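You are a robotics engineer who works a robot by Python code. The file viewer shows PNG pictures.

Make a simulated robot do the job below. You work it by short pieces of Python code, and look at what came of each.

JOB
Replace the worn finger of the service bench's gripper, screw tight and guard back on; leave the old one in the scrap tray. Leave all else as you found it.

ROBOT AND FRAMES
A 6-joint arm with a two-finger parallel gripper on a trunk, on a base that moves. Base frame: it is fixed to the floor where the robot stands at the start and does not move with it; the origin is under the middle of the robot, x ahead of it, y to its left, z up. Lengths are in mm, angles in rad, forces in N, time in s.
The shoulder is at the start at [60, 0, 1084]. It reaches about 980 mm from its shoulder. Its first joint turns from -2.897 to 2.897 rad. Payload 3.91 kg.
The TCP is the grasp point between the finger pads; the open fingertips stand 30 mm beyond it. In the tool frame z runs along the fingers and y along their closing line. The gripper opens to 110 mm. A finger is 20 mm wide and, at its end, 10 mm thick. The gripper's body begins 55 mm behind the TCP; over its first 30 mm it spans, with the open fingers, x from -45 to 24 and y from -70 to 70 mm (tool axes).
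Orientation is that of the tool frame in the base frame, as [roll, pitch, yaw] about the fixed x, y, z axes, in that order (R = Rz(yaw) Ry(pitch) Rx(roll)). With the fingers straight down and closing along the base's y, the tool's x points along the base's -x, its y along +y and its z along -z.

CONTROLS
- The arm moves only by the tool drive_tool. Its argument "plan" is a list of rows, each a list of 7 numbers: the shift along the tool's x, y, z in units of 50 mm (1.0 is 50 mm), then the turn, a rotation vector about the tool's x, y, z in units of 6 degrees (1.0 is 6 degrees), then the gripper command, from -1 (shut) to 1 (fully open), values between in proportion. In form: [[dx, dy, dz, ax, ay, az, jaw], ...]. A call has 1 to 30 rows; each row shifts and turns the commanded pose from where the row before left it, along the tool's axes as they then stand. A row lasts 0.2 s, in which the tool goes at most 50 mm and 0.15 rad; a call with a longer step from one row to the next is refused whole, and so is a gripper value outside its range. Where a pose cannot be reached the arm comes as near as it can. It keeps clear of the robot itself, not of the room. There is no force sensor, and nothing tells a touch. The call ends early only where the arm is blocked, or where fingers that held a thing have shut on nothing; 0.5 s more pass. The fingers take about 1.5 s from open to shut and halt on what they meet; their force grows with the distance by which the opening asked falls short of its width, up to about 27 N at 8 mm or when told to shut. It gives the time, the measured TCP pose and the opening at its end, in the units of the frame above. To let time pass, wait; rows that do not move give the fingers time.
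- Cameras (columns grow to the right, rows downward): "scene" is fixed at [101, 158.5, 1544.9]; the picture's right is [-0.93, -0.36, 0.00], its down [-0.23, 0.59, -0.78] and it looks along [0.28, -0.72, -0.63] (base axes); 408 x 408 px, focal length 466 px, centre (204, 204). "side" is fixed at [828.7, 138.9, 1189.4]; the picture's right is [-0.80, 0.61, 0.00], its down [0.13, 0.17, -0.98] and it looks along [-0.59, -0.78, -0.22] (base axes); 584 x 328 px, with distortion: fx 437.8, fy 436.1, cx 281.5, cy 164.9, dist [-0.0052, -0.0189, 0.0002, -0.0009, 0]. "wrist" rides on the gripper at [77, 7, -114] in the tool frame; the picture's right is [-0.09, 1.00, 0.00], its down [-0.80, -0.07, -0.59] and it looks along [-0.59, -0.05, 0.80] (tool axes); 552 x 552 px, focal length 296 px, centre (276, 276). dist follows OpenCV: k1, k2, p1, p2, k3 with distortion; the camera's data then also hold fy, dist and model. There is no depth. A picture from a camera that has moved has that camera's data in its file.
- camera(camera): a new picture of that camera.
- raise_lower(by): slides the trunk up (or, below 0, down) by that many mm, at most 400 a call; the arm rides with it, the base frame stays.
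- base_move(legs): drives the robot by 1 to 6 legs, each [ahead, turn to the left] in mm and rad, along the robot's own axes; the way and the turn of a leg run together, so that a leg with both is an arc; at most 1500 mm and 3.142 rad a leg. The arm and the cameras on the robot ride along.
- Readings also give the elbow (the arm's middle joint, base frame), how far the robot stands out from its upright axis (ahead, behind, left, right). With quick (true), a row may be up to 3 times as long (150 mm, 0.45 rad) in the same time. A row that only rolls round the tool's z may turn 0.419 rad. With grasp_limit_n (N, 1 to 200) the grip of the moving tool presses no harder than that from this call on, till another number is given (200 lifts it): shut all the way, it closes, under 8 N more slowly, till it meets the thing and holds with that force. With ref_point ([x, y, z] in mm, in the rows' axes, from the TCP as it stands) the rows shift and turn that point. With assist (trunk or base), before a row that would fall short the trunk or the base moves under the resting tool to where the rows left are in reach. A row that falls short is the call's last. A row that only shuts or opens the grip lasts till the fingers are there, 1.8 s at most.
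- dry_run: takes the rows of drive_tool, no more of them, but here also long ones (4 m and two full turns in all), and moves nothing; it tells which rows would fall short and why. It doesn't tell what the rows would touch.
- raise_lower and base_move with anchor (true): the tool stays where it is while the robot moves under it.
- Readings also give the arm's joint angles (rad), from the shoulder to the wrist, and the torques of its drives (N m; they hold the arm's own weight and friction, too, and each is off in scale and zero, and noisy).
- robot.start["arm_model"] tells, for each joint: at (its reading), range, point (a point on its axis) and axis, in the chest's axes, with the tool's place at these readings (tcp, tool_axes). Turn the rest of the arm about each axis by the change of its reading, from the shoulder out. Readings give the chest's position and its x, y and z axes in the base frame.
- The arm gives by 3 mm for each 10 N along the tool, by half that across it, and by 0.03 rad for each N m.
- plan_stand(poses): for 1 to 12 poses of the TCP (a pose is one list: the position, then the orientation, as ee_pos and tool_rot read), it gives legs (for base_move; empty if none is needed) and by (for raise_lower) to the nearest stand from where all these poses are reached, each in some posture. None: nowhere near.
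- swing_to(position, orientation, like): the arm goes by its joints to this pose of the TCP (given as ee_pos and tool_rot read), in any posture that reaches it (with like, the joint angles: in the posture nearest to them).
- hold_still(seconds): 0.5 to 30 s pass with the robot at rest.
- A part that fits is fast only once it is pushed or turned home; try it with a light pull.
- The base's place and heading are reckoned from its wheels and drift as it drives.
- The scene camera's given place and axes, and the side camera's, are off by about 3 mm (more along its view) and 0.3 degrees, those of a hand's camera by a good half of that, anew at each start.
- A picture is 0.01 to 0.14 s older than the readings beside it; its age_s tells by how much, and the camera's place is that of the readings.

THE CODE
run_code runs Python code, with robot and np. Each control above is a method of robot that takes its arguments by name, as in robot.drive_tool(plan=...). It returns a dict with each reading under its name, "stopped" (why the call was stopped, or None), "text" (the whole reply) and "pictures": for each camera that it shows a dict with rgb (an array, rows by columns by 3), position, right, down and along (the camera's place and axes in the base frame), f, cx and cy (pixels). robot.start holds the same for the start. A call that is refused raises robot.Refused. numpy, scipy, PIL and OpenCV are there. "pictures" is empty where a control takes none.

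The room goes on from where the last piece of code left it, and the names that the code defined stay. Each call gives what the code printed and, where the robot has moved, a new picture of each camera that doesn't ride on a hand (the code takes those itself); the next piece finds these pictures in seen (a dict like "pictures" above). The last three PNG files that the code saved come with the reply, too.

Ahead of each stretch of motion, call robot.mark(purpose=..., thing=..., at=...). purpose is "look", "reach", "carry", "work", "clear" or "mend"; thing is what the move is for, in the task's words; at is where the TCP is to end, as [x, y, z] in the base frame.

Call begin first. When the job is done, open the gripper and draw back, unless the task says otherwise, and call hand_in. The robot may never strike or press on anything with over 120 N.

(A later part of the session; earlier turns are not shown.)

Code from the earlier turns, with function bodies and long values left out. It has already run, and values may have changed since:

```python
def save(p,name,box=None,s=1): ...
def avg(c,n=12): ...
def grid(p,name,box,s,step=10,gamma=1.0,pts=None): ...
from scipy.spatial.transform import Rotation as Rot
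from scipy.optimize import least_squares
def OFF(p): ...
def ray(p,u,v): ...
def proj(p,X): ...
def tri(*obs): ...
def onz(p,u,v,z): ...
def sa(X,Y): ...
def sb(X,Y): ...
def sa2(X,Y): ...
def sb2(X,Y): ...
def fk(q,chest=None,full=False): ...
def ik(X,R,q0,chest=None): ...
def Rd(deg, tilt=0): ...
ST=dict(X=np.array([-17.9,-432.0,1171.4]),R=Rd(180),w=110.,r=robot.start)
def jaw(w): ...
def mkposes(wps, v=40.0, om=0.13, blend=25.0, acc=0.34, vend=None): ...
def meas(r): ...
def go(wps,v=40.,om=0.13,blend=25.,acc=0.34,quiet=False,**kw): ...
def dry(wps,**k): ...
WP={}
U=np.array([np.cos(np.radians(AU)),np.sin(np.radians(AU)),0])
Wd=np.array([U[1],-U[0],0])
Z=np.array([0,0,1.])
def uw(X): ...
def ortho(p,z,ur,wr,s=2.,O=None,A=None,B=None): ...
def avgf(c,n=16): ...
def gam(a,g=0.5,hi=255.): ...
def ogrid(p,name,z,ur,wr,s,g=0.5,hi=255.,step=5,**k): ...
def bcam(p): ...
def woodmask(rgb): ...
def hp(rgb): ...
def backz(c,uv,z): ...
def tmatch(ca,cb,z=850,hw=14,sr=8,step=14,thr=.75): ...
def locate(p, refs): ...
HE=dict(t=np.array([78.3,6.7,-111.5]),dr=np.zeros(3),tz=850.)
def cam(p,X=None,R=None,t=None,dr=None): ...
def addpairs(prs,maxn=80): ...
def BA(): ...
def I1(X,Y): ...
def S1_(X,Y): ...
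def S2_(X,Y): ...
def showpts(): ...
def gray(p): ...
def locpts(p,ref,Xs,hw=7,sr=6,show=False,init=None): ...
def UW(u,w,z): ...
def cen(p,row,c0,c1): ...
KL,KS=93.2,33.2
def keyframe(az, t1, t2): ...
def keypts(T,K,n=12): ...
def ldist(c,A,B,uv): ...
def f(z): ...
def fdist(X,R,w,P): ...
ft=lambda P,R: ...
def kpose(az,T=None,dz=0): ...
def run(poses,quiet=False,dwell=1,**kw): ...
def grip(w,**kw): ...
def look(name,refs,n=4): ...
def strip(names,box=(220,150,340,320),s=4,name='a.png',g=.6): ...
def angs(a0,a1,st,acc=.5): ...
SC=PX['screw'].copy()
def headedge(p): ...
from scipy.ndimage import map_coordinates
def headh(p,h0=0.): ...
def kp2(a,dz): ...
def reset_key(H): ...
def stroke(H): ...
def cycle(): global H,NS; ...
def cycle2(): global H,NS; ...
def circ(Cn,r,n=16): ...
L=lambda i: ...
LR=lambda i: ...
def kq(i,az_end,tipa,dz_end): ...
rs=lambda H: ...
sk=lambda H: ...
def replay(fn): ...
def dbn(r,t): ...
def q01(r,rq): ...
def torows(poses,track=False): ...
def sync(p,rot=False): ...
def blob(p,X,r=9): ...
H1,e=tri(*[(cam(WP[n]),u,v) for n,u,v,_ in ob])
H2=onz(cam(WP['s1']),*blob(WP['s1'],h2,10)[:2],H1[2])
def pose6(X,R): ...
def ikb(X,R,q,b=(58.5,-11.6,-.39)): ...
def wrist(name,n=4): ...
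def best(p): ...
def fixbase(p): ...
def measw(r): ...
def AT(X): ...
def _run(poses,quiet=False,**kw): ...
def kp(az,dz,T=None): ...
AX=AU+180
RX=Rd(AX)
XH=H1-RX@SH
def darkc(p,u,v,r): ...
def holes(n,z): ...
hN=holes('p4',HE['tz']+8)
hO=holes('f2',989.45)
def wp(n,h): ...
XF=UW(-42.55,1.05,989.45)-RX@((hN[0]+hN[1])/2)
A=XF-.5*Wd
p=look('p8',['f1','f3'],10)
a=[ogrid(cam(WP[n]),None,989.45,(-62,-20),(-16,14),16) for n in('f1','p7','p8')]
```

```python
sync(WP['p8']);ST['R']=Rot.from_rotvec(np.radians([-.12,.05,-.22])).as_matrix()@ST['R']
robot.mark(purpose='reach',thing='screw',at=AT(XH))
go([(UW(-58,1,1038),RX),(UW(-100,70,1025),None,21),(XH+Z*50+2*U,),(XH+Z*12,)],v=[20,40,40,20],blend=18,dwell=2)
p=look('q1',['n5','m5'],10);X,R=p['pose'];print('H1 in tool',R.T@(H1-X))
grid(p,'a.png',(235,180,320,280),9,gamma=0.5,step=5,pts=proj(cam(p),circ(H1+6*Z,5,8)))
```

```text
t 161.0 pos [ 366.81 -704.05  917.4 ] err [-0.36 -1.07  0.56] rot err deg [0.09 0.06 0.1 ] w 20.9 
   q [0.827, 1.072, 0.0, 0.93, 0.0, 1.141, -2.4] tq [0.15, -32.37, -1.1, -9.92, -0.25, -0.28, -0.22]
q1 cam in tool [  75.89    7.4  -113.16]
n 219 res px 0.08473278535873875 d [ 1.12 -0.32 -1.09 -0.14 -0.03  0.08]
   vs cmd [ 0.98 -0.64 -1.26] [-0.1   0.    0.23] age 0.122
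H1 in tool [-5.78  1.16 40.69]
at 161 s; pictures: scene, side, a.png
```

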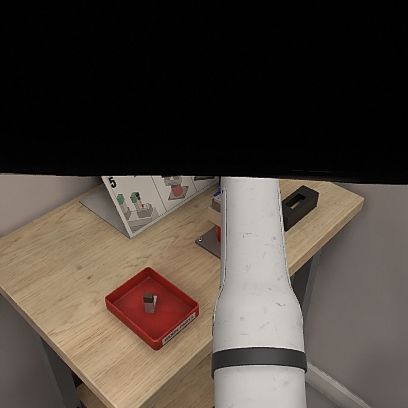

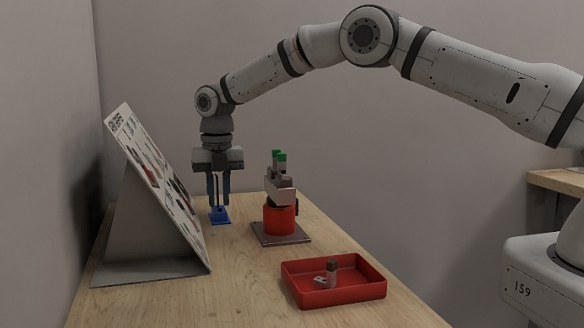

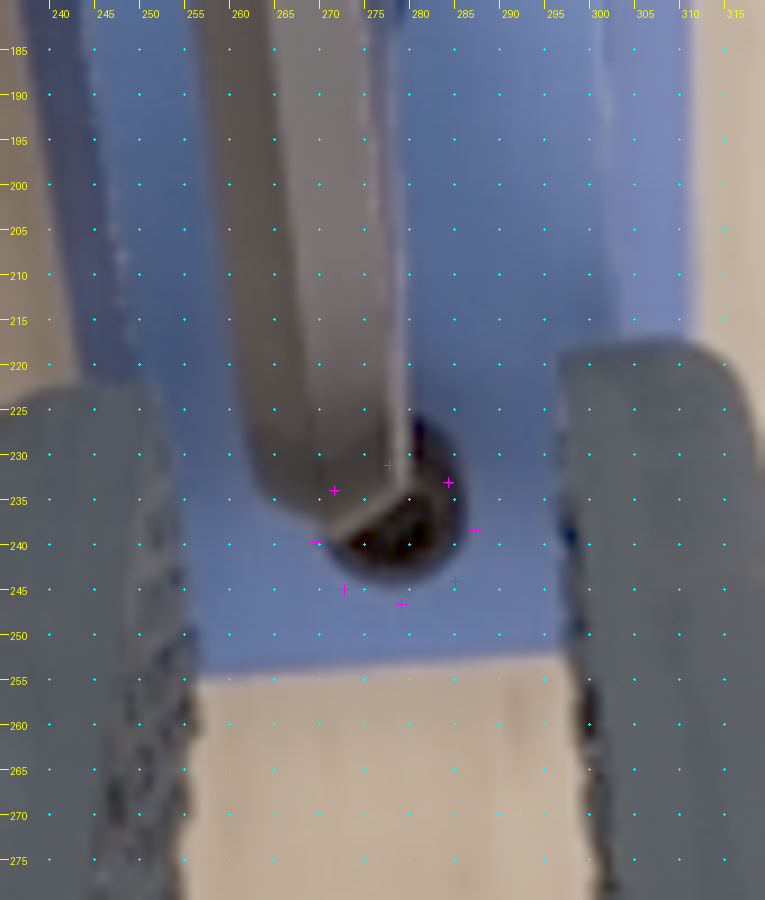

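```python
A=ST['X']+.4*RX[:,0]+.7*RX[:,1]-10*Z
go([(A,None,19)],v=5,dwell=0)
grip(0)
p=look('q2',['q1'],6);X,R=p['pose'];print('H1 in tool',R.T@(H1-X))
assert 7<ST['r']['width']<11
sync(p)
HN=UW(-36.8,1.2,989.45);SH=np.array([-5.3,0.2,30.6]);XS=HN-RX@SH
robot.mark(purpose='carry',thing='screw',at=AT(XS+4*Z))
go([(ST['X']+Z*20,),(ST['X']+Z*60+2*U,),(UW(-100,70,1035),),(XS+Z*38-18*U,),(XS+Z*19-1*U,)],v=[9,30,40,40,14],blend=14,dwell=2)
p=look('q3',['p8','f3'],6);p['rgb']=avgf('wrist',20);X,R=p['pose'];print('hole in tool',R.T@(HN-X))
grid(p,'a.png',(255,200,300,265),15,gamma=0.45,step=5,pts=proj(cam(p),circ(HN,3.3,8)+[X+R@(SH+[2.4,0,14]),X+R@(SH+[-4.8,0,-6])]))
strip(['n5','q2','q3'],(255,200,300,265),10,'b.png',g=.45)
```

```text
t 162.1 pos [ 367.22 -703.95  907.2 ] err [ 0.84 -0.88  0.36] rot err deg [0.03 0.08 0.1 ] w 18.2 
   q [0.827, 1.082, 0.0, 0.937, 0.0, 1.124, -2.402] tq [-0.03, -31.65, -0.59, -9.61, -0.24, -0.27, -0.2]
t 162.9 pos [ 367.22 -703.95  907.  ] err [ 0.84 -0.88  0.16] rot err deg [0.03 0.08 0.1 ] w 7.7 
   q [0.827, 1.082, 0.0, 0.935, 0.0, 1.124, -2.402] tq [0.11, -32.19, -0.48, -10.14, -0.19, -0.14, -0.19]
q2 cam in tool [  76.52    7.63 -113.99]
n 156 res px 0.08241867784867907 d [-0.12 -0.23 -1.3  -0.24 -0.06  0.06]
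   vs cmd [ 0.66 -0.57 -1.11] [-0.23 -0.01  0.23] age 0.122
H1 in tool [-6.28  0.16 30.82]
t 165.8 pos [ 292.95 -594.03 1041.  ] err [-0.22 -0.64  1.97] rot err deg [0.03 0.08 0.1 ] w 7.6 
   q [0.88, 0.586, 0.0, 1.501, 0.0, 1.056, -2.454] tq [-0.18, -23.33, -0.89, -9.98, -0.18, -0.07, -0.29]
q3 cam in tool [  76.08    5.97 -113.19]
n 235 res px 0.05030034719933952 d [-0.86  0.26  0.33 -0.05 -0.06  0.15]
   vs cmd [-0.51  0.23  1.98] [-0.02 -0.    0.32] age 0.122
hole in tool [-6.3  -0.38 51.56]
at 166 s; pictures: scene, side, a.png, b.png
```

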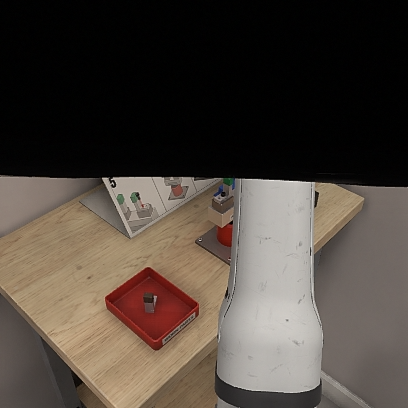

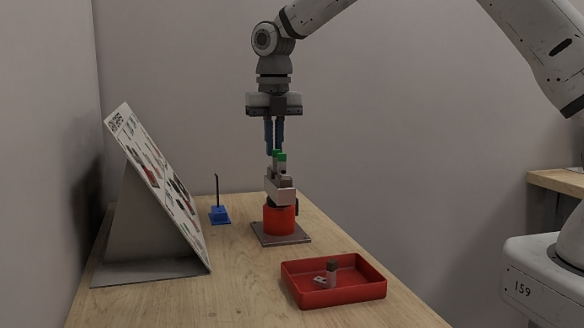

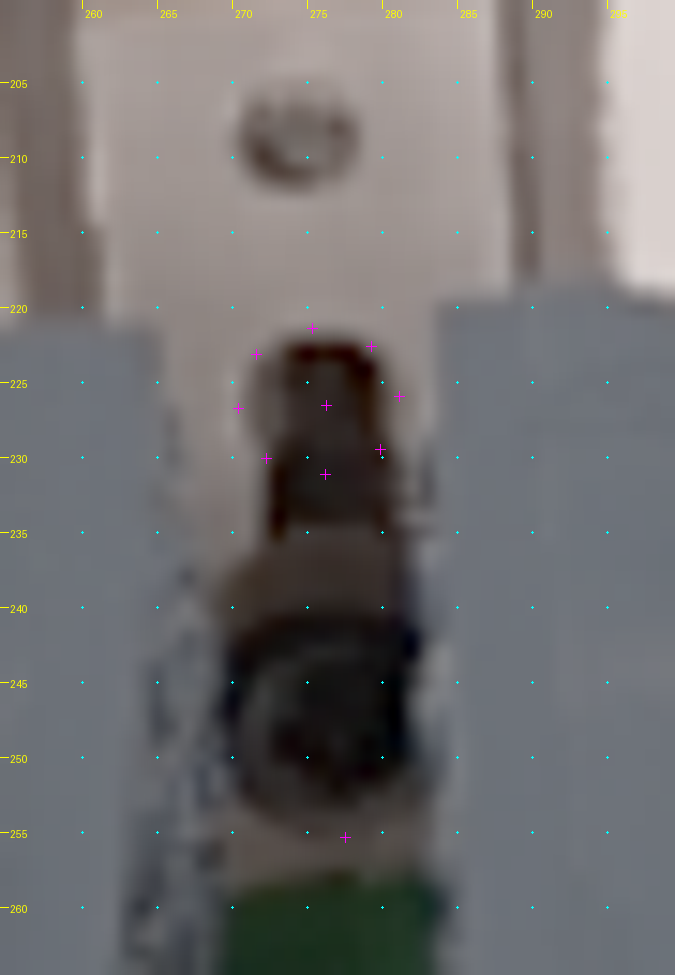

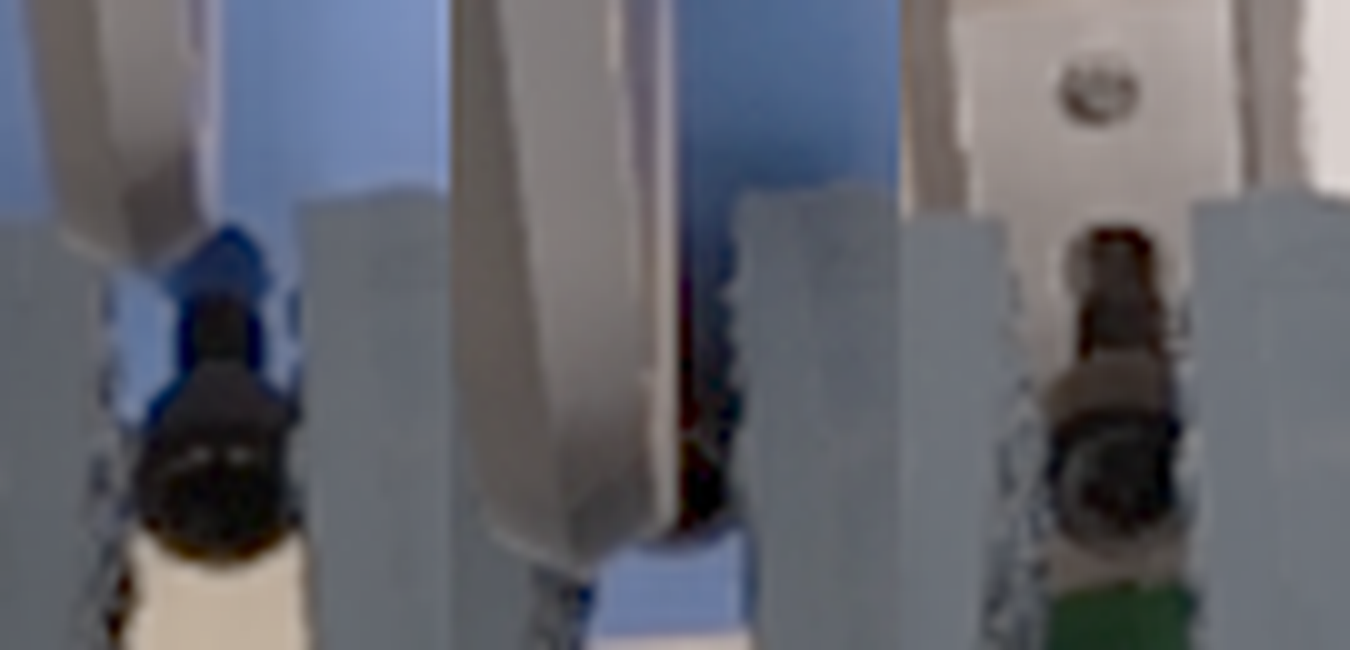

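```python
A=ST['X']-.8*RX[:,0]-.45*RX[:,1]
run([(A-Z*d,RX,0) for d in (1.8,4,6,8,10,12,14,15.8,17.2)],dwell=2)
p=look('q4',['p8','q3'],8);X,R=p['pose'];print('hole in tool',R.T@(HN-X))
strip(['n3','q3','q4'],(235,195,320,310),6,g=.5)
```

```text
t 168.1 pos [ 293.98 -592.54 1024.8 ] err [0.04 0.29 2.97] rot err deg [0.01 0.02 0.1 ] w 7.6 
   q [0.878, 0.6, 0.0, 1.52, -0.002, 1.021, -2.45] tq [-0.35, -21.36, -0.99, -7.85, -0.09, -0.1, -0.25]
q4 cam in tool [  76.46    7.08 -114.6 ]
n 230 res px 0.05366833265770765 d [-0.96  0.06  0.16 -0.02 -0.11  0.17]
   vs cmd [-0.87  0.65  3.75] [-0.07 -0.07  0.32] age 0.122
hole in tool [-5.25 -0.32 36.13]
at 168 s; pictures: scene, side, a.png
```

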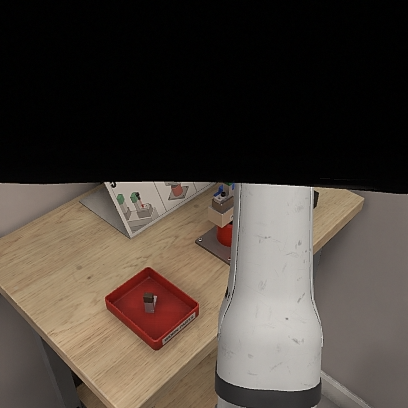

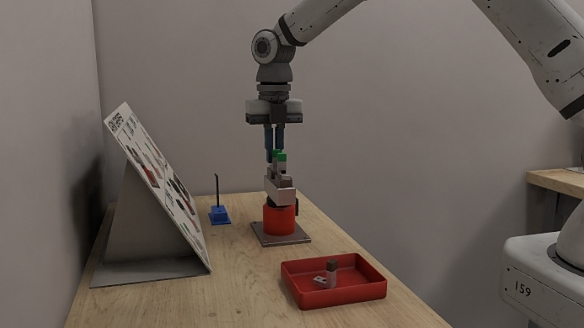

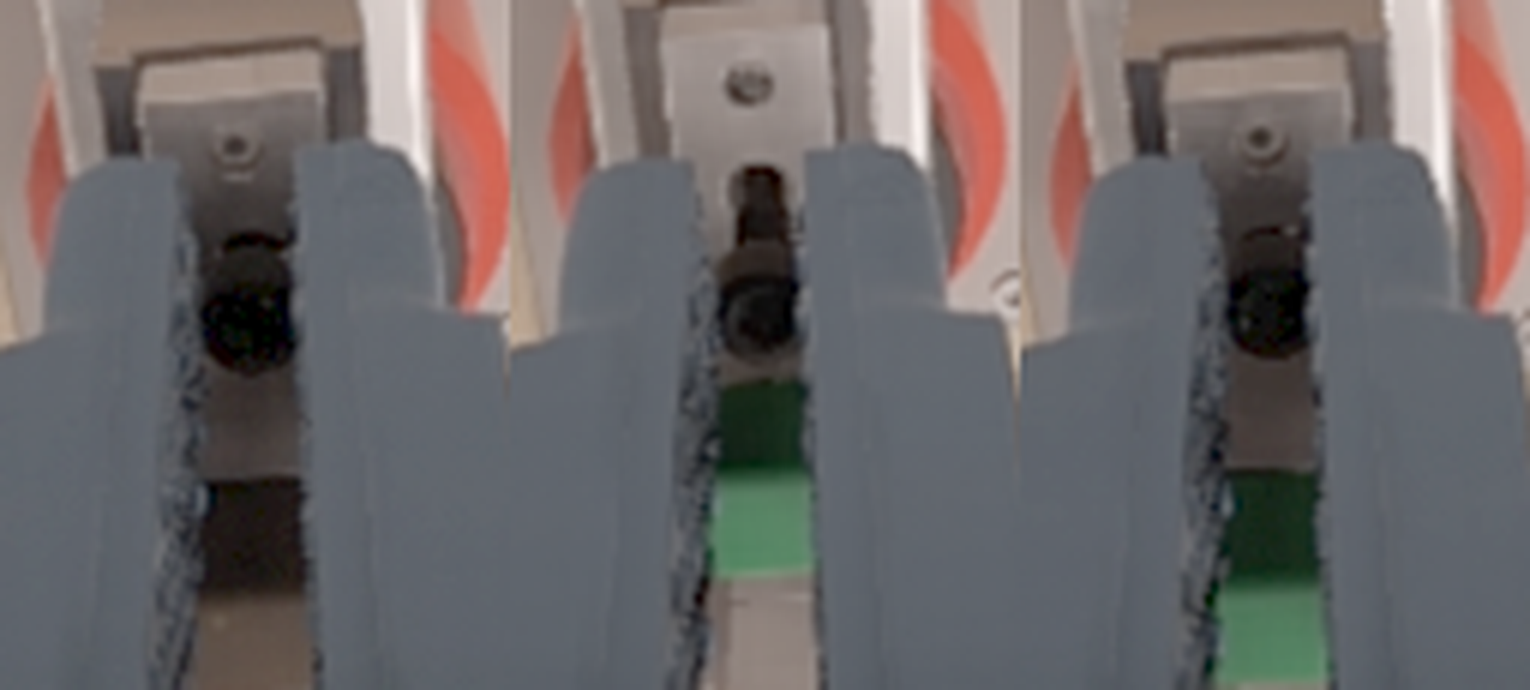

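```python
robot.mark(purpose='clear',thing='screw',at=AT(ST['X']+Z*30))
A=ST['X']+Z*1.5
run([(A,RX,0),(A,RX,26)],dwell=0)
p=look('q5',['p8','q3'],4);p['rgb']=avgf('wrist',40)
a=ogrid(cam(p),None,SC[2]+4,(-48,-28),(-11,9),36,g=.8,hi=50,step=2)
b=ogrid(cam(WP['n2']),None,SC[2]+4,(-48,-28),(-11,9),36,g=.8,hi=50,step=2);save(np.hstack([a,b]),'a.png')
a=[ogrid(cam(WP[n]),None,H1[2]+6,(-120,-102),(-120,-102),26,g=.8,hi=70,step=2) for n in('f3','p5','p8')];save(np.hstack(a),'b.png')
```

```text
t 169.0 pos [ 292.28 -592.12 1024.2 ] err [-1.66  0.72  0.87] rot err deg [0.03 0.08 0.1 ] w 25.7 
   q [0.878, 0.602, 0.0, 1.522, -0.002, 1.018, -2.45] tq [0.15, -24.39, -0.89, -9.64, -0.22, -0.2, -0.23]
q5 cam in tool [  77.13    4.81 -113.79]
n 230 res px 0.035248605895347396 d [ 0.13  0.24 -0.02  0.02  0.03  0.12]
   vs cmd [-0.28  0.69  0.78] [-0.01  0.09  0.26] age 0.122
at 169 s; pictures: scene, side, a.png, b.png
```

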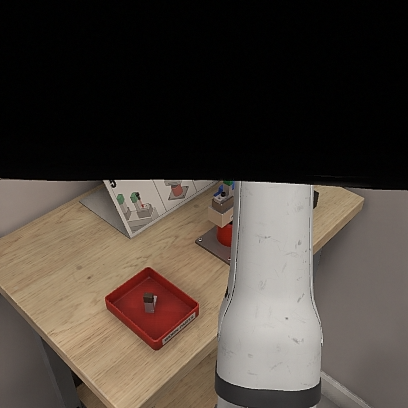

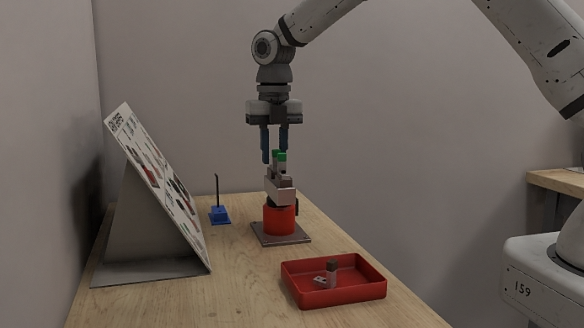

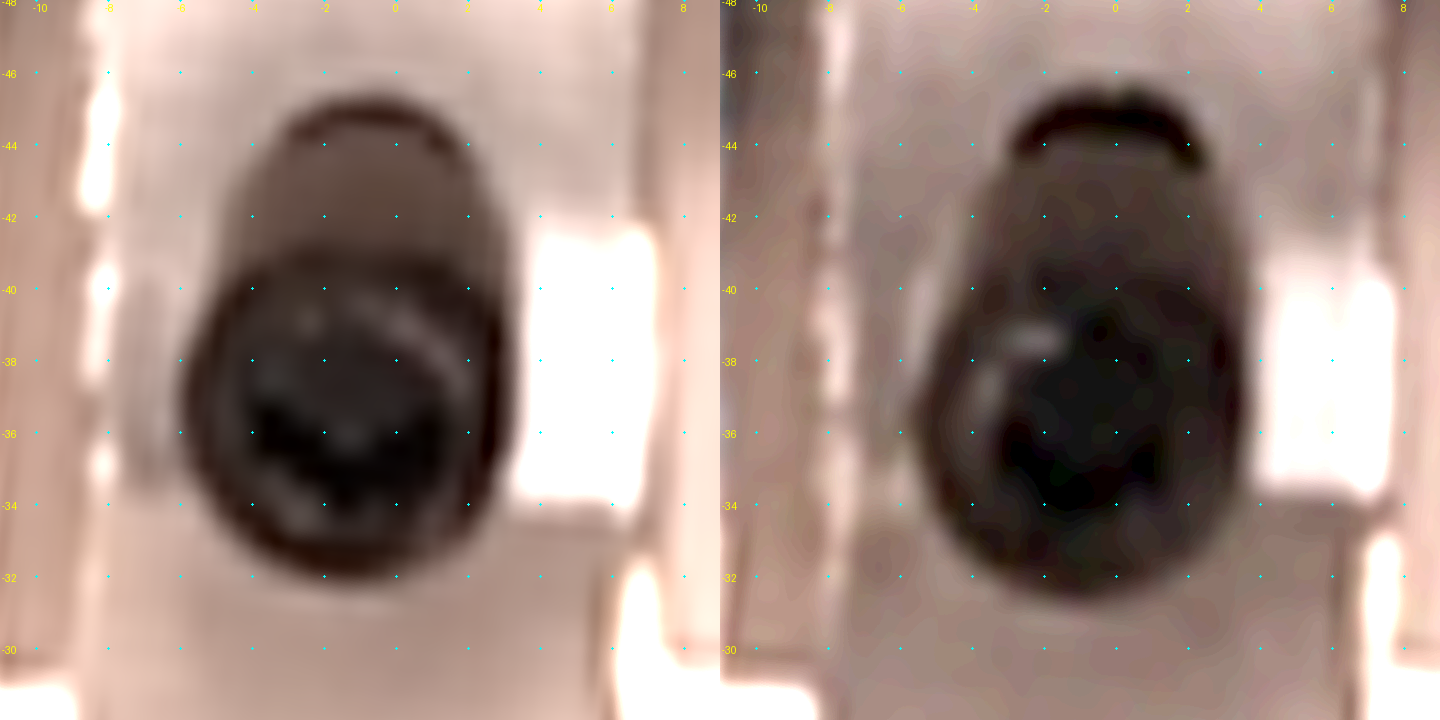

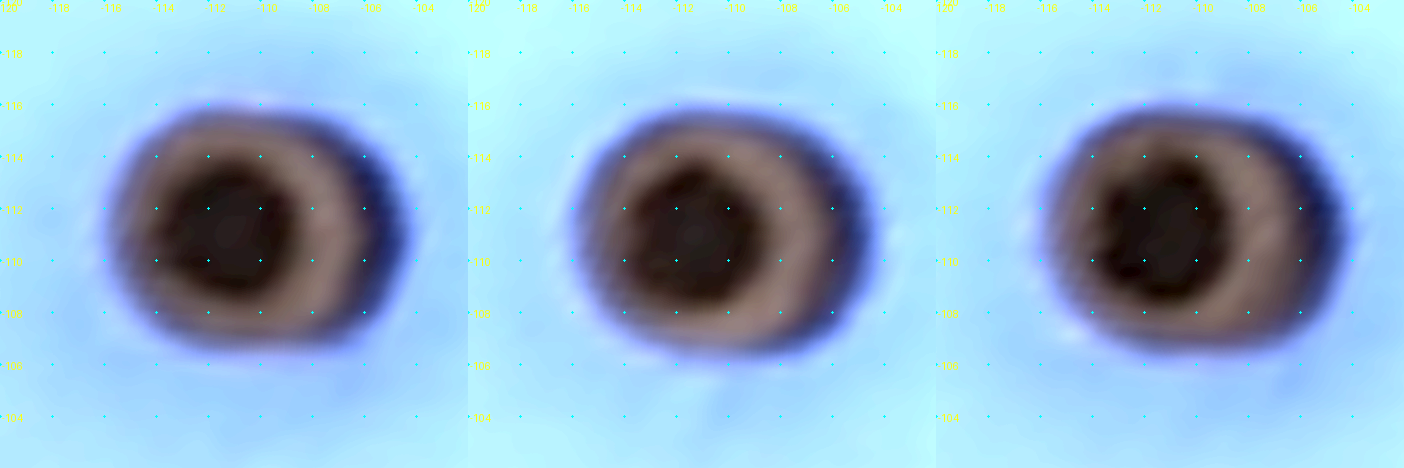

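```python
def kpts2(z):
    K=keyframe(*z[:3]);T=H2+np.array([z[3],z[4],-z[5]]);return K,T
z0=np.array([AX,3.5,0,0,0,21.]);K,T=kpts2(z0)
grid(WP['q5'],'a.png',(0,0,140,90),9,gamma=0.7,step=5,pts=proj(cam(WP['q5']),keypts(T,K)))
grid(WP['m5'],'b.png',(250,185,300,275),10,gamma=0.6,step=5,pts=proj(cam(WP['m5']),keypts(T,K)))
grid(WP['q2'],'c.png',(230,100,310,265),6,gamma=0.6,step=5,pts=proj(cam(WP['q2']),keypts(T,K)))
```

```text
at 169 s; pictures: a.png, b.png, c.png
```

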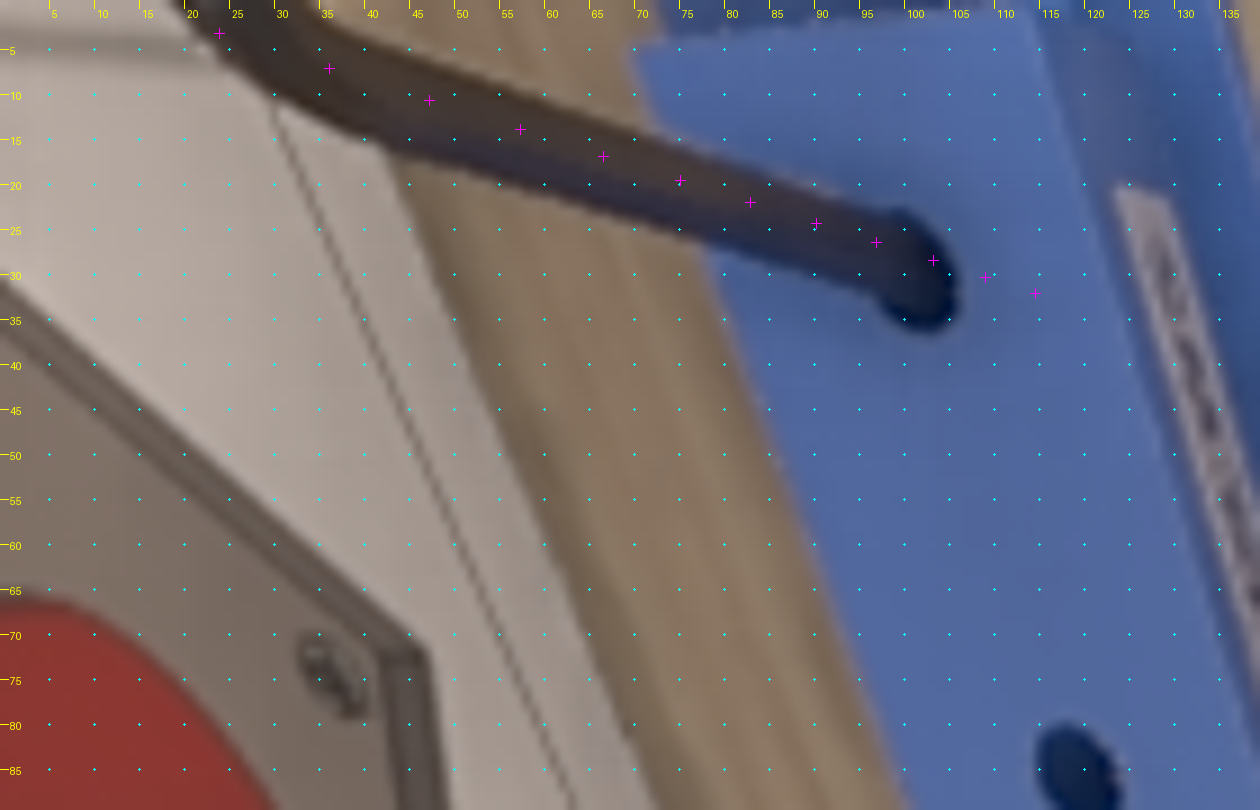

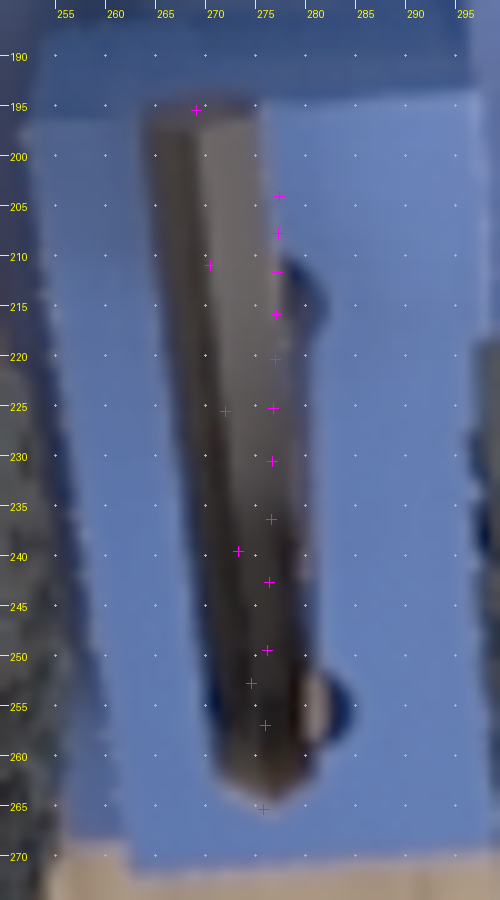

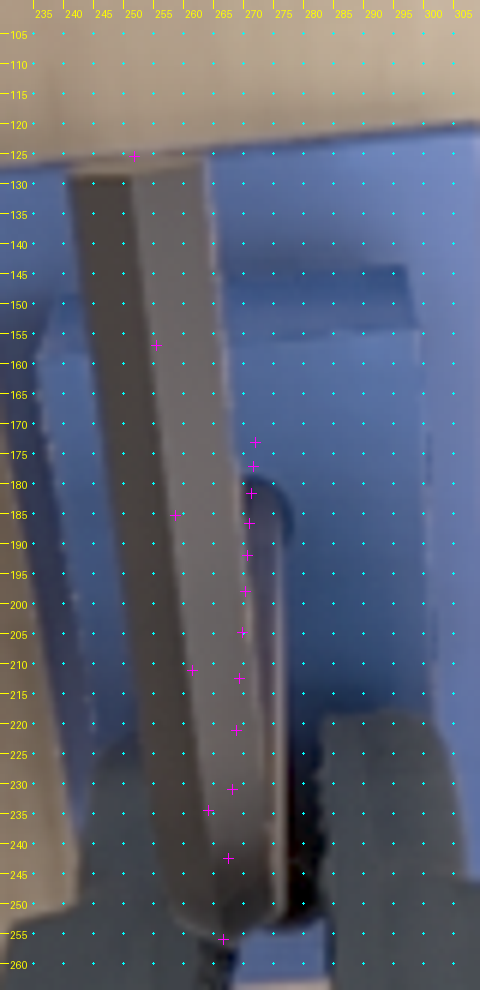

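```python
def f(z):
    K,T=kpts2(z);Cn=T-KL*K[:,2];E=Cn+KS*K[:,0]
    return np.r_[ldist(cam(WP['q5']),T,Cn,[(45,11.1),(70,19.4),(95,27.4)]),proj(cam(WP['m5']),E)[0]-[269.4,195.6],(proj(cam(WP['q2']),E)[0]-[251.9,126.4])/2,proj(cam(WP['m5']),Cn)[0,0]-276.3,z[3:5]/1.,(z[5]-21)/2]
s=least_squares(f,z0);print(s.x,s.fun);K1,T1=kpts2(s.x)
sync(WP['q5']);ST['R']=Rot.from_rotvec(np.radians([-.03,.02,.28])).as_matrix()@ST['R']
TIPA=np.array([-6.,0,94.]);XA=T1-K1@TIPA-np.array([.9,-.9,-1.8])
robot.mark(purpose='reach',thing='hex key',at=AT(XA))
go([(ST['X']+Z*14-6*U,),(UW(-110,75,1030),K1,21),(XA-45*K1[:,2],),(XA,)],v=[12,40,35,20],blend=15,dwell=2)
p=look('r1',['m5','m2'],6);X,R=p['pose'];print('tip in tool',R.T@(T1-X),'axis',R.T@K1[:,2])
strip(['a2','r1'],(230,170,320,300),6)
```

```text
[247.76   3.78   0.23   0.56   0.64  21.49] [-0.26 -0.42 -0.29 -0.18  0.21  0.24  0.23 -0.19  0.56  0.64  0.24]
t 171.5 pos [ 349.81 -737.5   948.4 ] err [-1.94 -0.34 -0.17] rot err deg [-0.2   0.12 -0.58] w 22.7 
   q [0.874, 1.203, 0.0, 0.571, 0.044, 1.414, -2.447] tq [0.02, -33.7, -1.16, -10.09, -0.16, -0.14, -0.25]
r1 cam in tool [  76.26    5.71 -114.87]
n 274 res px 0.0634305445131389 d [ 0.79 -0.76 -0.33 -0.15 -0.02  0.03]
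   vs cmd [-0.05 -0.63  0.2 ] [-0.32  0.1  -0.46] age 0.122
tip in tool [-6.5  -0.78 95.95] axis [-0.01  0.    1.  ]
at 172 s; pictures: scene, side, a.png
```

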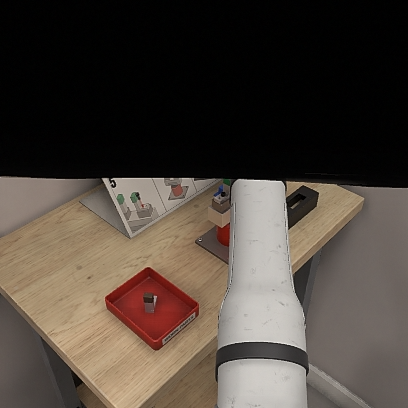

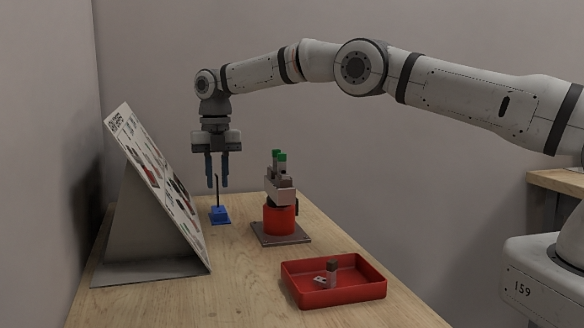

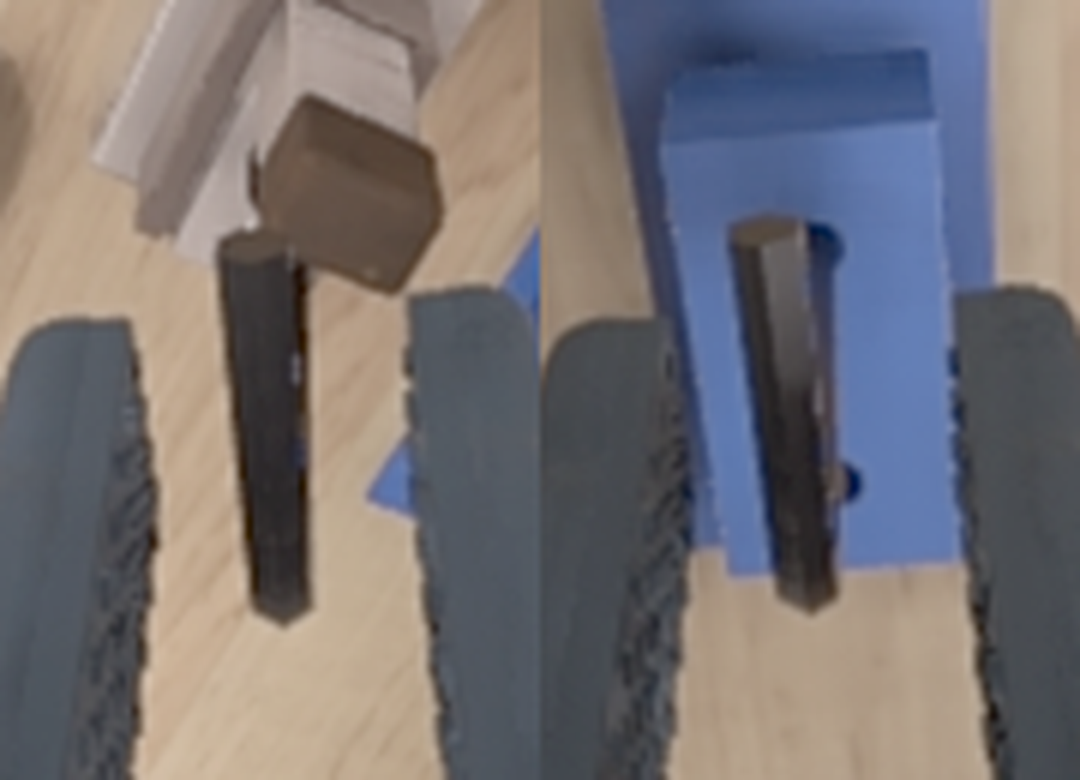

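```python
A=ST['X']-.9*K1[:,1]+1.5*K1[:,2]
run([(A,K1,16),(A,K1,0)],dwell=0)
p=look('r2',['m5','r1'],4);X,R=p['pose'];tp=R.T@(T1-X);print('tip in tool',tp)
sync(p);ST['R']=Rot.from_rotvec(np.radians([-.15,.05,-.25])).as_matrix()@ST['R']
TIPA=np.array([tp[0],0.1,tp[2]]);KT=0.3
T0=UW(-36.7,1.15,SC[2]-3.4)
robot.mark(purpose='carry',thing='hex key',at=AT(kp(AX,4)[0]))
go([(ST['X']-34*K1[:,2],),kp(AX,0,UW(-120,85,960)),kp(AX,0,UW(-75,20,1025)),kp(AX,30,T0-4*U),kp(AX,17)],v=[14,40,40,30,12],blend=14,dwell=2)
p=look('r3',['a6','m1','g1'],6);p['rgb']=avgf('wrist',24);X,R=p['pose'];print('tip-T0',X+R@TIPA-T0)
grid(p,'a.png',(258,168,297,215),22,gamma=0.5,step=5,pts=proj(cam(p),circ(T0+7.4*Z,5)+[T0+7.4*Z,UW(-48.3,1.2,989.45),X+R@(TIPA+[2.89,0,0])]))
```

```text
t 172.4 pos [ 350.92 -736.71  949.  ] err [-1.7   0.69  1.92] rot err deg [ 0.23  0.26 -0.45] w 4.7 
   q [0.873, 1.213, 0.0, 0.553, 0.045, 1.429, -2.445] tq [1.06, -32.67, -1.02, -10.04, -0.46, -0.19, -0.21]
r2 cam in tool [  76.93    6.62 -113.48]
n 284 res px 0.06308046360885555 d [ 1.27 -0.04 -0.84 -0.19 -0.03  0.04]
   vs cmd [0.34 0.88 0.82] [ 0.04  0.16 -0.45] age 0.105
tip in tool [-4.38 -0.42 95.  ]
t 175.3 pos [ 292.58 -592.32 1105.9 ] err [-1.45 -1.32  1.63] rot err deg [ 0.53 -0.25  0.16] w 4.6 
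   q [0.881, 0.531, 0.0, 1.41, 0.003, 1.204, -2.456] tq [0.17, -23.7, -0.8, -9.86, -0.18, -0.22, -0.19]
r3 cam in tool [  77.85    6.28 -113.09]
n 189 res px 0.08885714828790015 d [-0.01 -0.   -0.16  0.06  0.07  0.01]
   vs cmd [-1.04 -1.88  1.  ] [ 0.57 -0.21  0.17] age 0.121
tip-T0 [-0.67 -0.94 18.05]
at 175 s; pictures: scene, side, a.png
```

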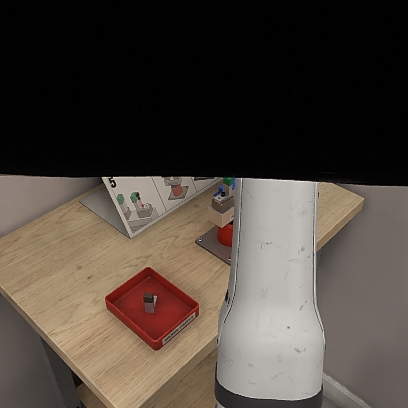

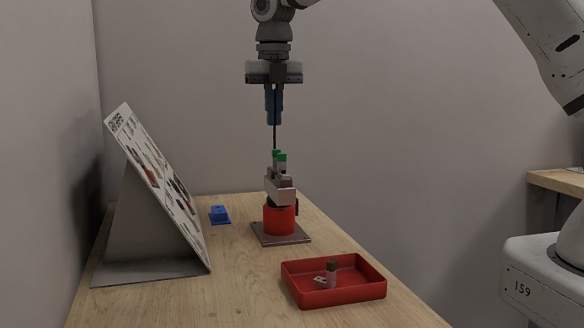

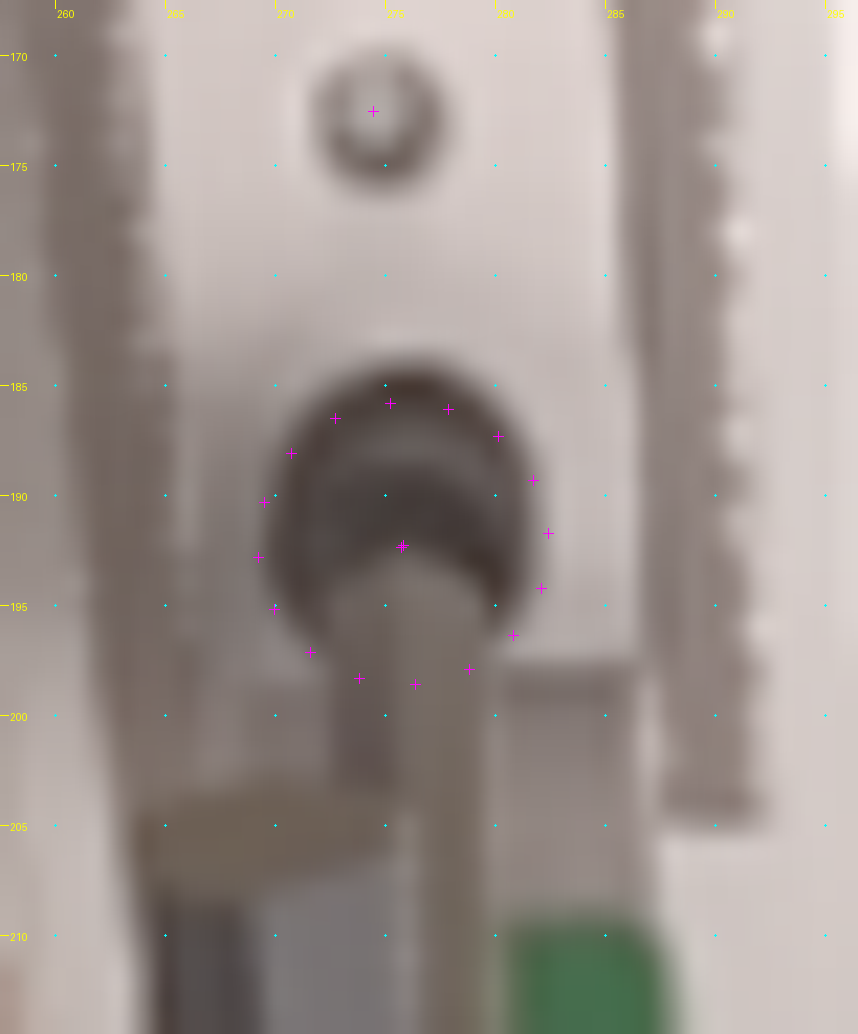

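```python
sync(WP['r3'],True);TIPA=np.array([-4.5,0.15,95.0])
robot.mark(purpose='work',thing='screw',at=AT(kp(AX,4)[0]))
run([kp(AX,d) for d in(15.5,12,9.5,8.4)],dwell=2)
p=look('r4',['r3'],10);X,R=p['pose'];e=X+R@TIPA-T0;print('tip-T0',e)
grid(p,'a.png',(258,168,297,215),18,gamma=0.5,step=5,pts=proj(cam(p),circ(T0+7.4*Z,5)+[T0+7.4*Z,UW(-48.3,1.2,989.45),X+R@(TIPA+[2.89,0,0])]))
```

```text
t 176.6 pos [ 294.1  -590.95 1095.6 ] err [ 0.09  0.22 -0.08] rot err deg [-0.37  0.12 -0.19] w 4.6 
   q [0.873, 0.529, 0.0, 1.443, -0.009, 1.161, -2.438] tq [0.18, -23.68, -0.63, -10.07, -0.26, -0.11, -0.22]
r4 cam in tool [  77.29    5.19 -112.18]
n 75 res px 0.054177635627880256 d [-0.15  0.27 -0.02  0.03  0.06  0.03]
   vs cmd [ 0.84  0.18 -0.99] [-0.4   0.21 -0.09] age 0.121
tip-T0 [ 0.51 -0.52  7.39]
at 177 s; pictures: scene, side, a.png
```

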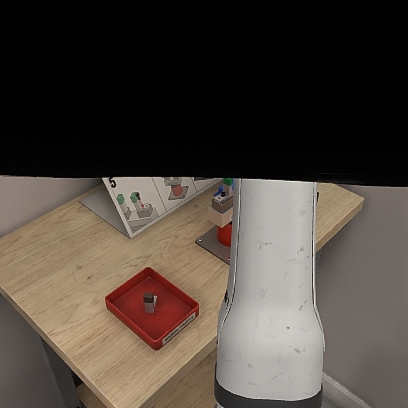

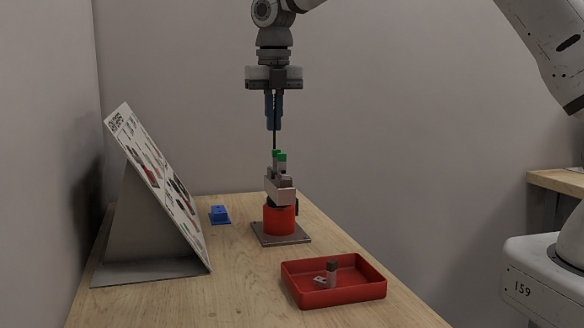

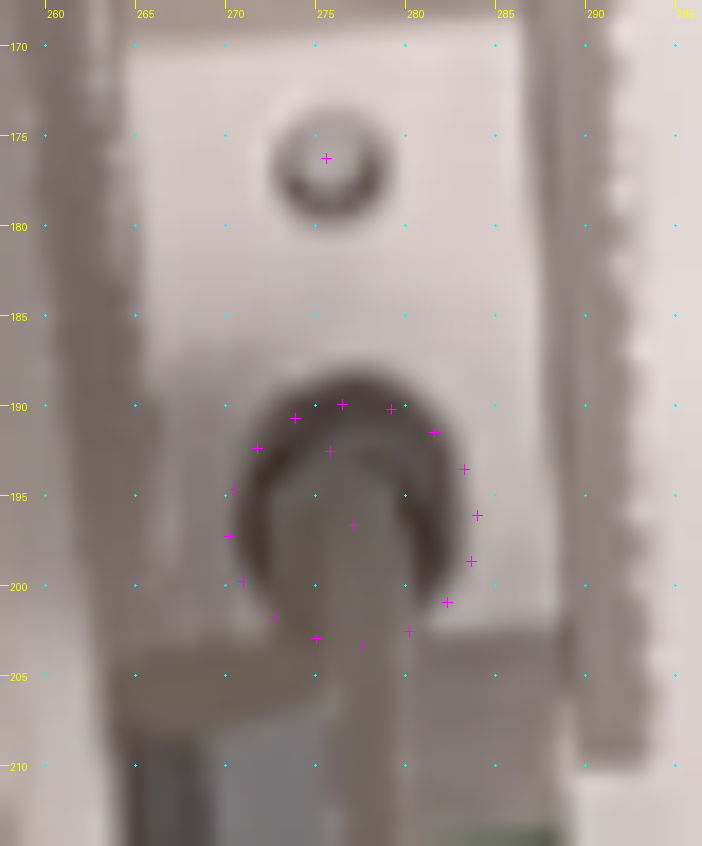

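```python
ST['X']=ST['X']+np.array([.45,-.45,-1.0])
run([kp(AX,d) for d in(7.3,6.6,5.6,4.6,3.7)],dwell=2)
p=look('r5',['r3'],8);X,R=p['pose'];e=X+R@TIPA-T0;print('tip-T0',e)
strip(['r4','r5'],(255,168,300,218),12,g=.5)
```

```text
t 178.1 pos [ 293.61 -590.34 1091.8 ] err [-0.4   0.78  0.83] rot err deg [-0.39  0.06 -0.19] w 4.6 
   q [0.874, 0.529, 0.0, 1.454, -0.009, 1.15, -2.438] tq [-0.4, -23.28, -0.94, -9.44, -0.41, -0.19, -0.16]
r5 cam in tool [  76.97    5.32 -112.99]
n 85 res px 0.054884634745263845 d [-0.11  0.2   0.52  0.06  0.02 -0.01]
   vs cmd [0.24 0.97 0.7 ] [-0.34  0.15 -0.16] age 0.121
tip-T0 [0.02 0.4  4.39]
at 178 s; pictures: scene, side, a.png
```

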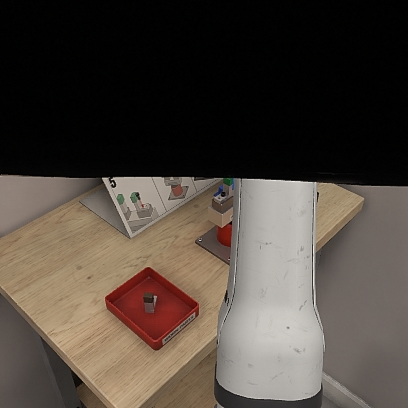

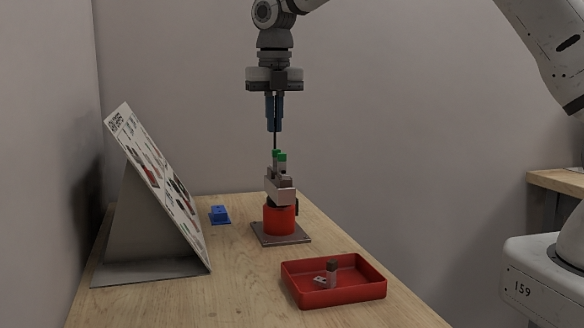

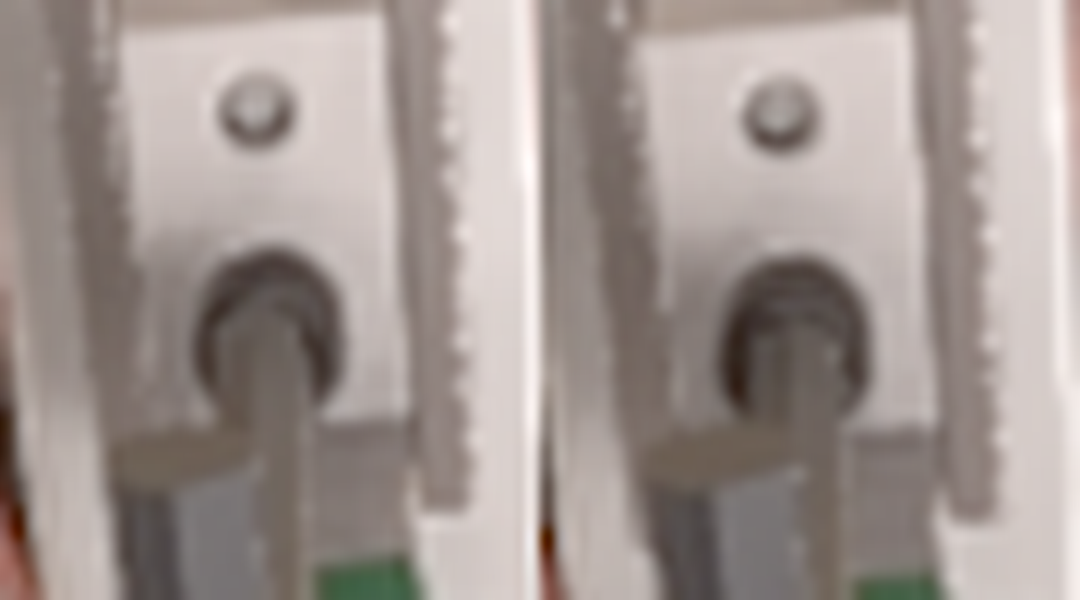

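```python
ST['X']=ST['X']+np.array([0,.25,0])
robot.mark(purpose='work',thing='screw',at=AT(kp(-55,3)[0]))
run([kp(a,3.1-(AX-a)/360) for a in angs(AX,-55,14,.25)],dwell=2,quick=True)
p=look('t1b',['b1','a6'],8);X,R=p['pose'];e=X+R@TIPA-T0;print('tip-T0',e,headh(p,3))
strip(['r5','t1b'],(255,168,300,218),12,g=.5)
```

```text
t 183.6 pos [ 296.21 -590.38 1090.7 ] err [-1.54  0.19  1.13] rot err deg [-0.37 -0.15 -0.23] w 4.6 
   q [0.873, 0.531, 0.0, 1.456, 0.002, 1.143, 2.841] tq [0.36, -23.25, -0.98, -9.18, -0.62, -0.15, -0.26]
t1b cam in tool [  77.6     5.23 -113.67]
n 248 res px 0.09270347148819269 d [ 0.4   0.25 -0.42  0.12 -0.01  0.19]
   vs cmd [-0.18  0.81  0.04] [-0.25 -0.18 -0.04] age 0.121
tip-T0 [0.08 0.4  2.33] (4.8, 0.2)
at 184 s; pictures: scene, side, a.png
```

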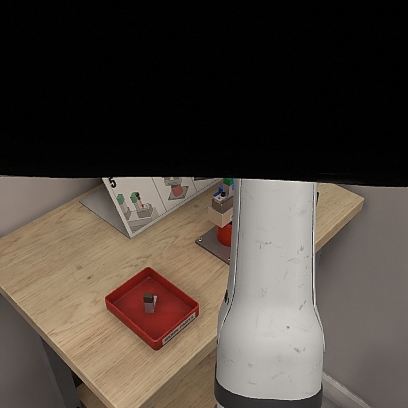

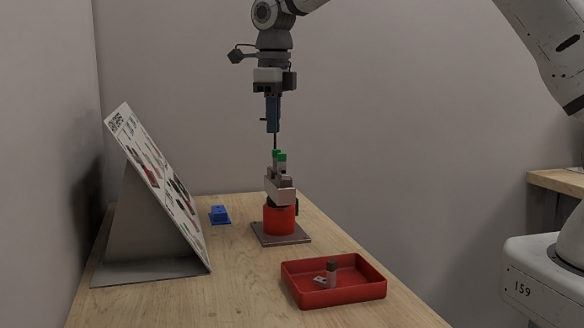

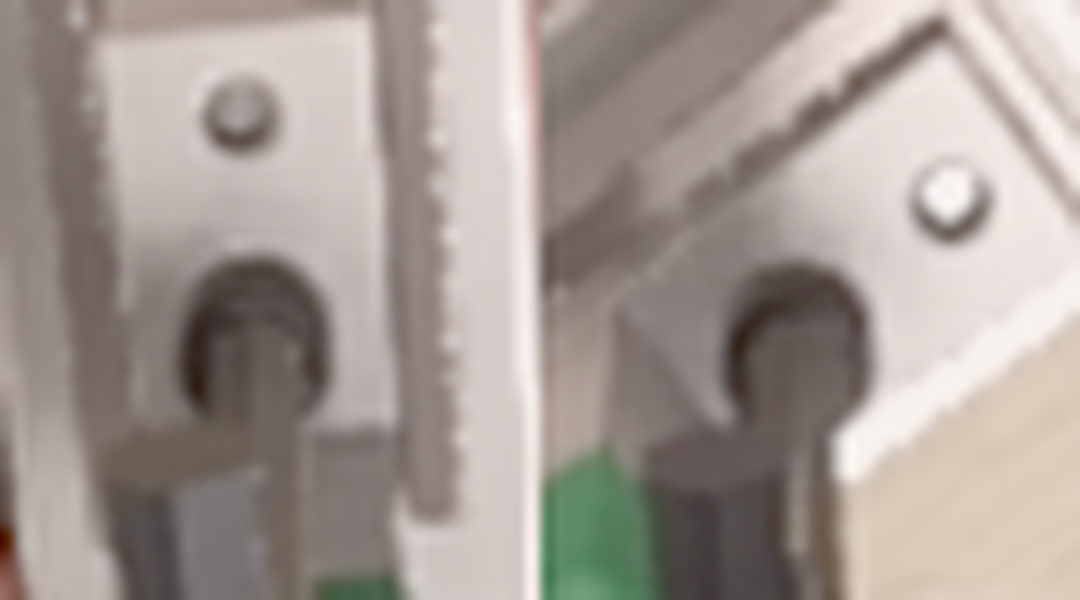

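```python
H=3.3;NT=1
def treset(a1=251,a0=-55):
    run([kp(a0,H+1.5),kp(a0,H+4.5),kp(a0,H+6.5)]+[kp(a,H+6.8-1.2*(a-a0)/(a1-a0)) for a in angs(a0,a1,22,.3)]+[kp(a1,H+d) for d in(5,4.2,3.2,2,.8,-.4)],dwell=1,quick=True)
def tcycle():
    global H,NT
    NT+=1
    robot.mark(purpose='work',thing='screw',at=AT(kp(-55,H-.83)[0]))
    treset();p=look(f't{NT}a',['r3','r5'],6);X,R=p['pose'];e=X+R@TIPA-T0;print('H',H,'tip-T0',e,'head',headh(p,H))
    if e[2]-H>1.4: raise RuntimeError('not in')
    run([kp(a,H-.6-.83*(251-a)/306) for a in angs(251,-55,16,.3)],dwell=2,quick=True);H-=.83
    p=look(f't{NT}b',['t1b'],6);X,R=p['pose'];print('H',H,'tip-T0',X+R@TIPA-T0,'head',headh(p,H))
tcycle();tcycle()
strip(['r5','t2a','t3a'],(255,168,300,218),10,g=.5);strip(['t1b','t2b','t3b'],(255,168,300,218),10,'b.png',g=.5)
```

```text
t 189.2 pos [ 293.19 -591.53 1090.9 ] err [-1.01 -0.32  0.75] rot err deg [-0.06  0.12 -0.38] w 4.6 
   q [0.874, 0.532, 0.0, 1.452, -0.007, 1.152, -2.496] tq [0.31, -22.67, -1.01, -10.38, -0.54, -0.21, -0.16]
t2a cam in tool [  76.62    5.57 -111.26]
n 174 res px 0.045614908992192234 d [-0.07  0.62  1.3  -0.1  -0.09  0.03]
   vs cmd [-0.04  0.73  0.74] [-0.28  0.03 -0.3 ] age 0.121
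H 3.3 tip-T0 [-0.09  0.26  3.61] head (5.08, 0.01)
t 194.1 pos [ 297.91 -590.1  1090.6 ] err [0.13 0.47 1.47] rot err deg [-0.31  0.17 -0.52] w 4.6 
   q [0.869, 0.532, 0.0, 1.452, -0.005, 1.147, 2.85] tq [0.02, -22.96, -0.83, -9.33, -0.14, -0.26, -0.25]
t2b cam in tool [  77.96    6.6  -113.44]
n 175 res px 0.05145776695455596 d [-0.04  0.69 -1.02 -0.01  0.13 -0.03]
   vs cmd [ 0.52  0.99 -0.01] [-0.38  0.27 -0.44] age 0.12
H 2.4699999999999998 tip-T0 [0.08 0.37 1.85] head (3.85, 0.25)
t 199.6 pos [ 293.01 -590.53 1092.2 ] err [-1.22  0.63  2.89] rot err deg [-0.37  0.29 -0.32] w 4.6 
   q [0.874, 0.529, 0.0, 1.45, -0.012, 1.154, -2.494] tq [-0.88, -20.28, -0.68, -8.1, -0.06, -0.21, -0.18]
t3a cam in tool [  76.66    5.99 -114.2 ]
n 175 res px 0.047548025088232755 d [-0.8   0.36  0.09  0.03 -0.02 -0.01]
   vs cmd [-1.31  0.99  3.06] [-0.41  0.25 -0.31] age 0.12
H 2.4699999999999998 tip-T0 [-1.7   0.36  5.08] head (4.99, -0.15)
Traceback (most recent call last):
  File "code94", line 13, in <module>
    tcycle();tcycle()
             ~~~~~~^^
  File "code94", line 10, in tcycle
    if e[2]-H>1.4: raise RuntimeError('not in')
                   ^^^^^^^^^^^^^^^^^^^^^^^^^^^^
RuntimeError: not in
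at 200 s; pictures: scene, side
```

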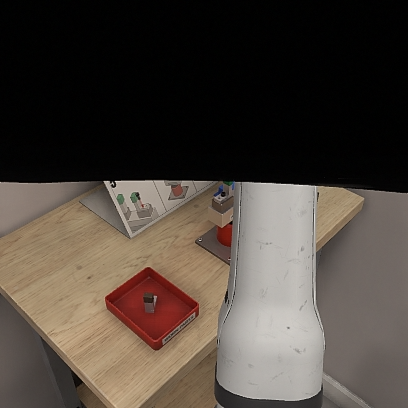

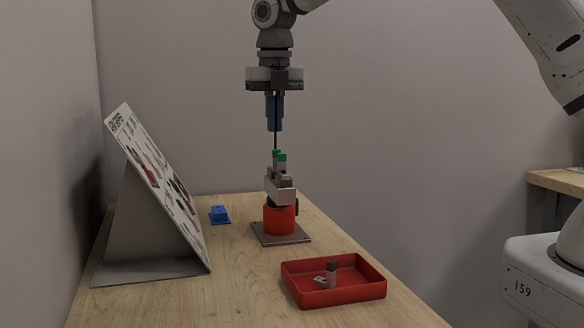

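```python
WP['t3a']['rgb']=avgf('wrist',20)
strip(['r5','t2a','t3a'],(255,168,300,218),11,g=.5);strip(['t1b','t2b'],(255,168,300,218),10,'b.png',g=.5)
```

```text
at 200 s; pictures: a.png, b.png
```

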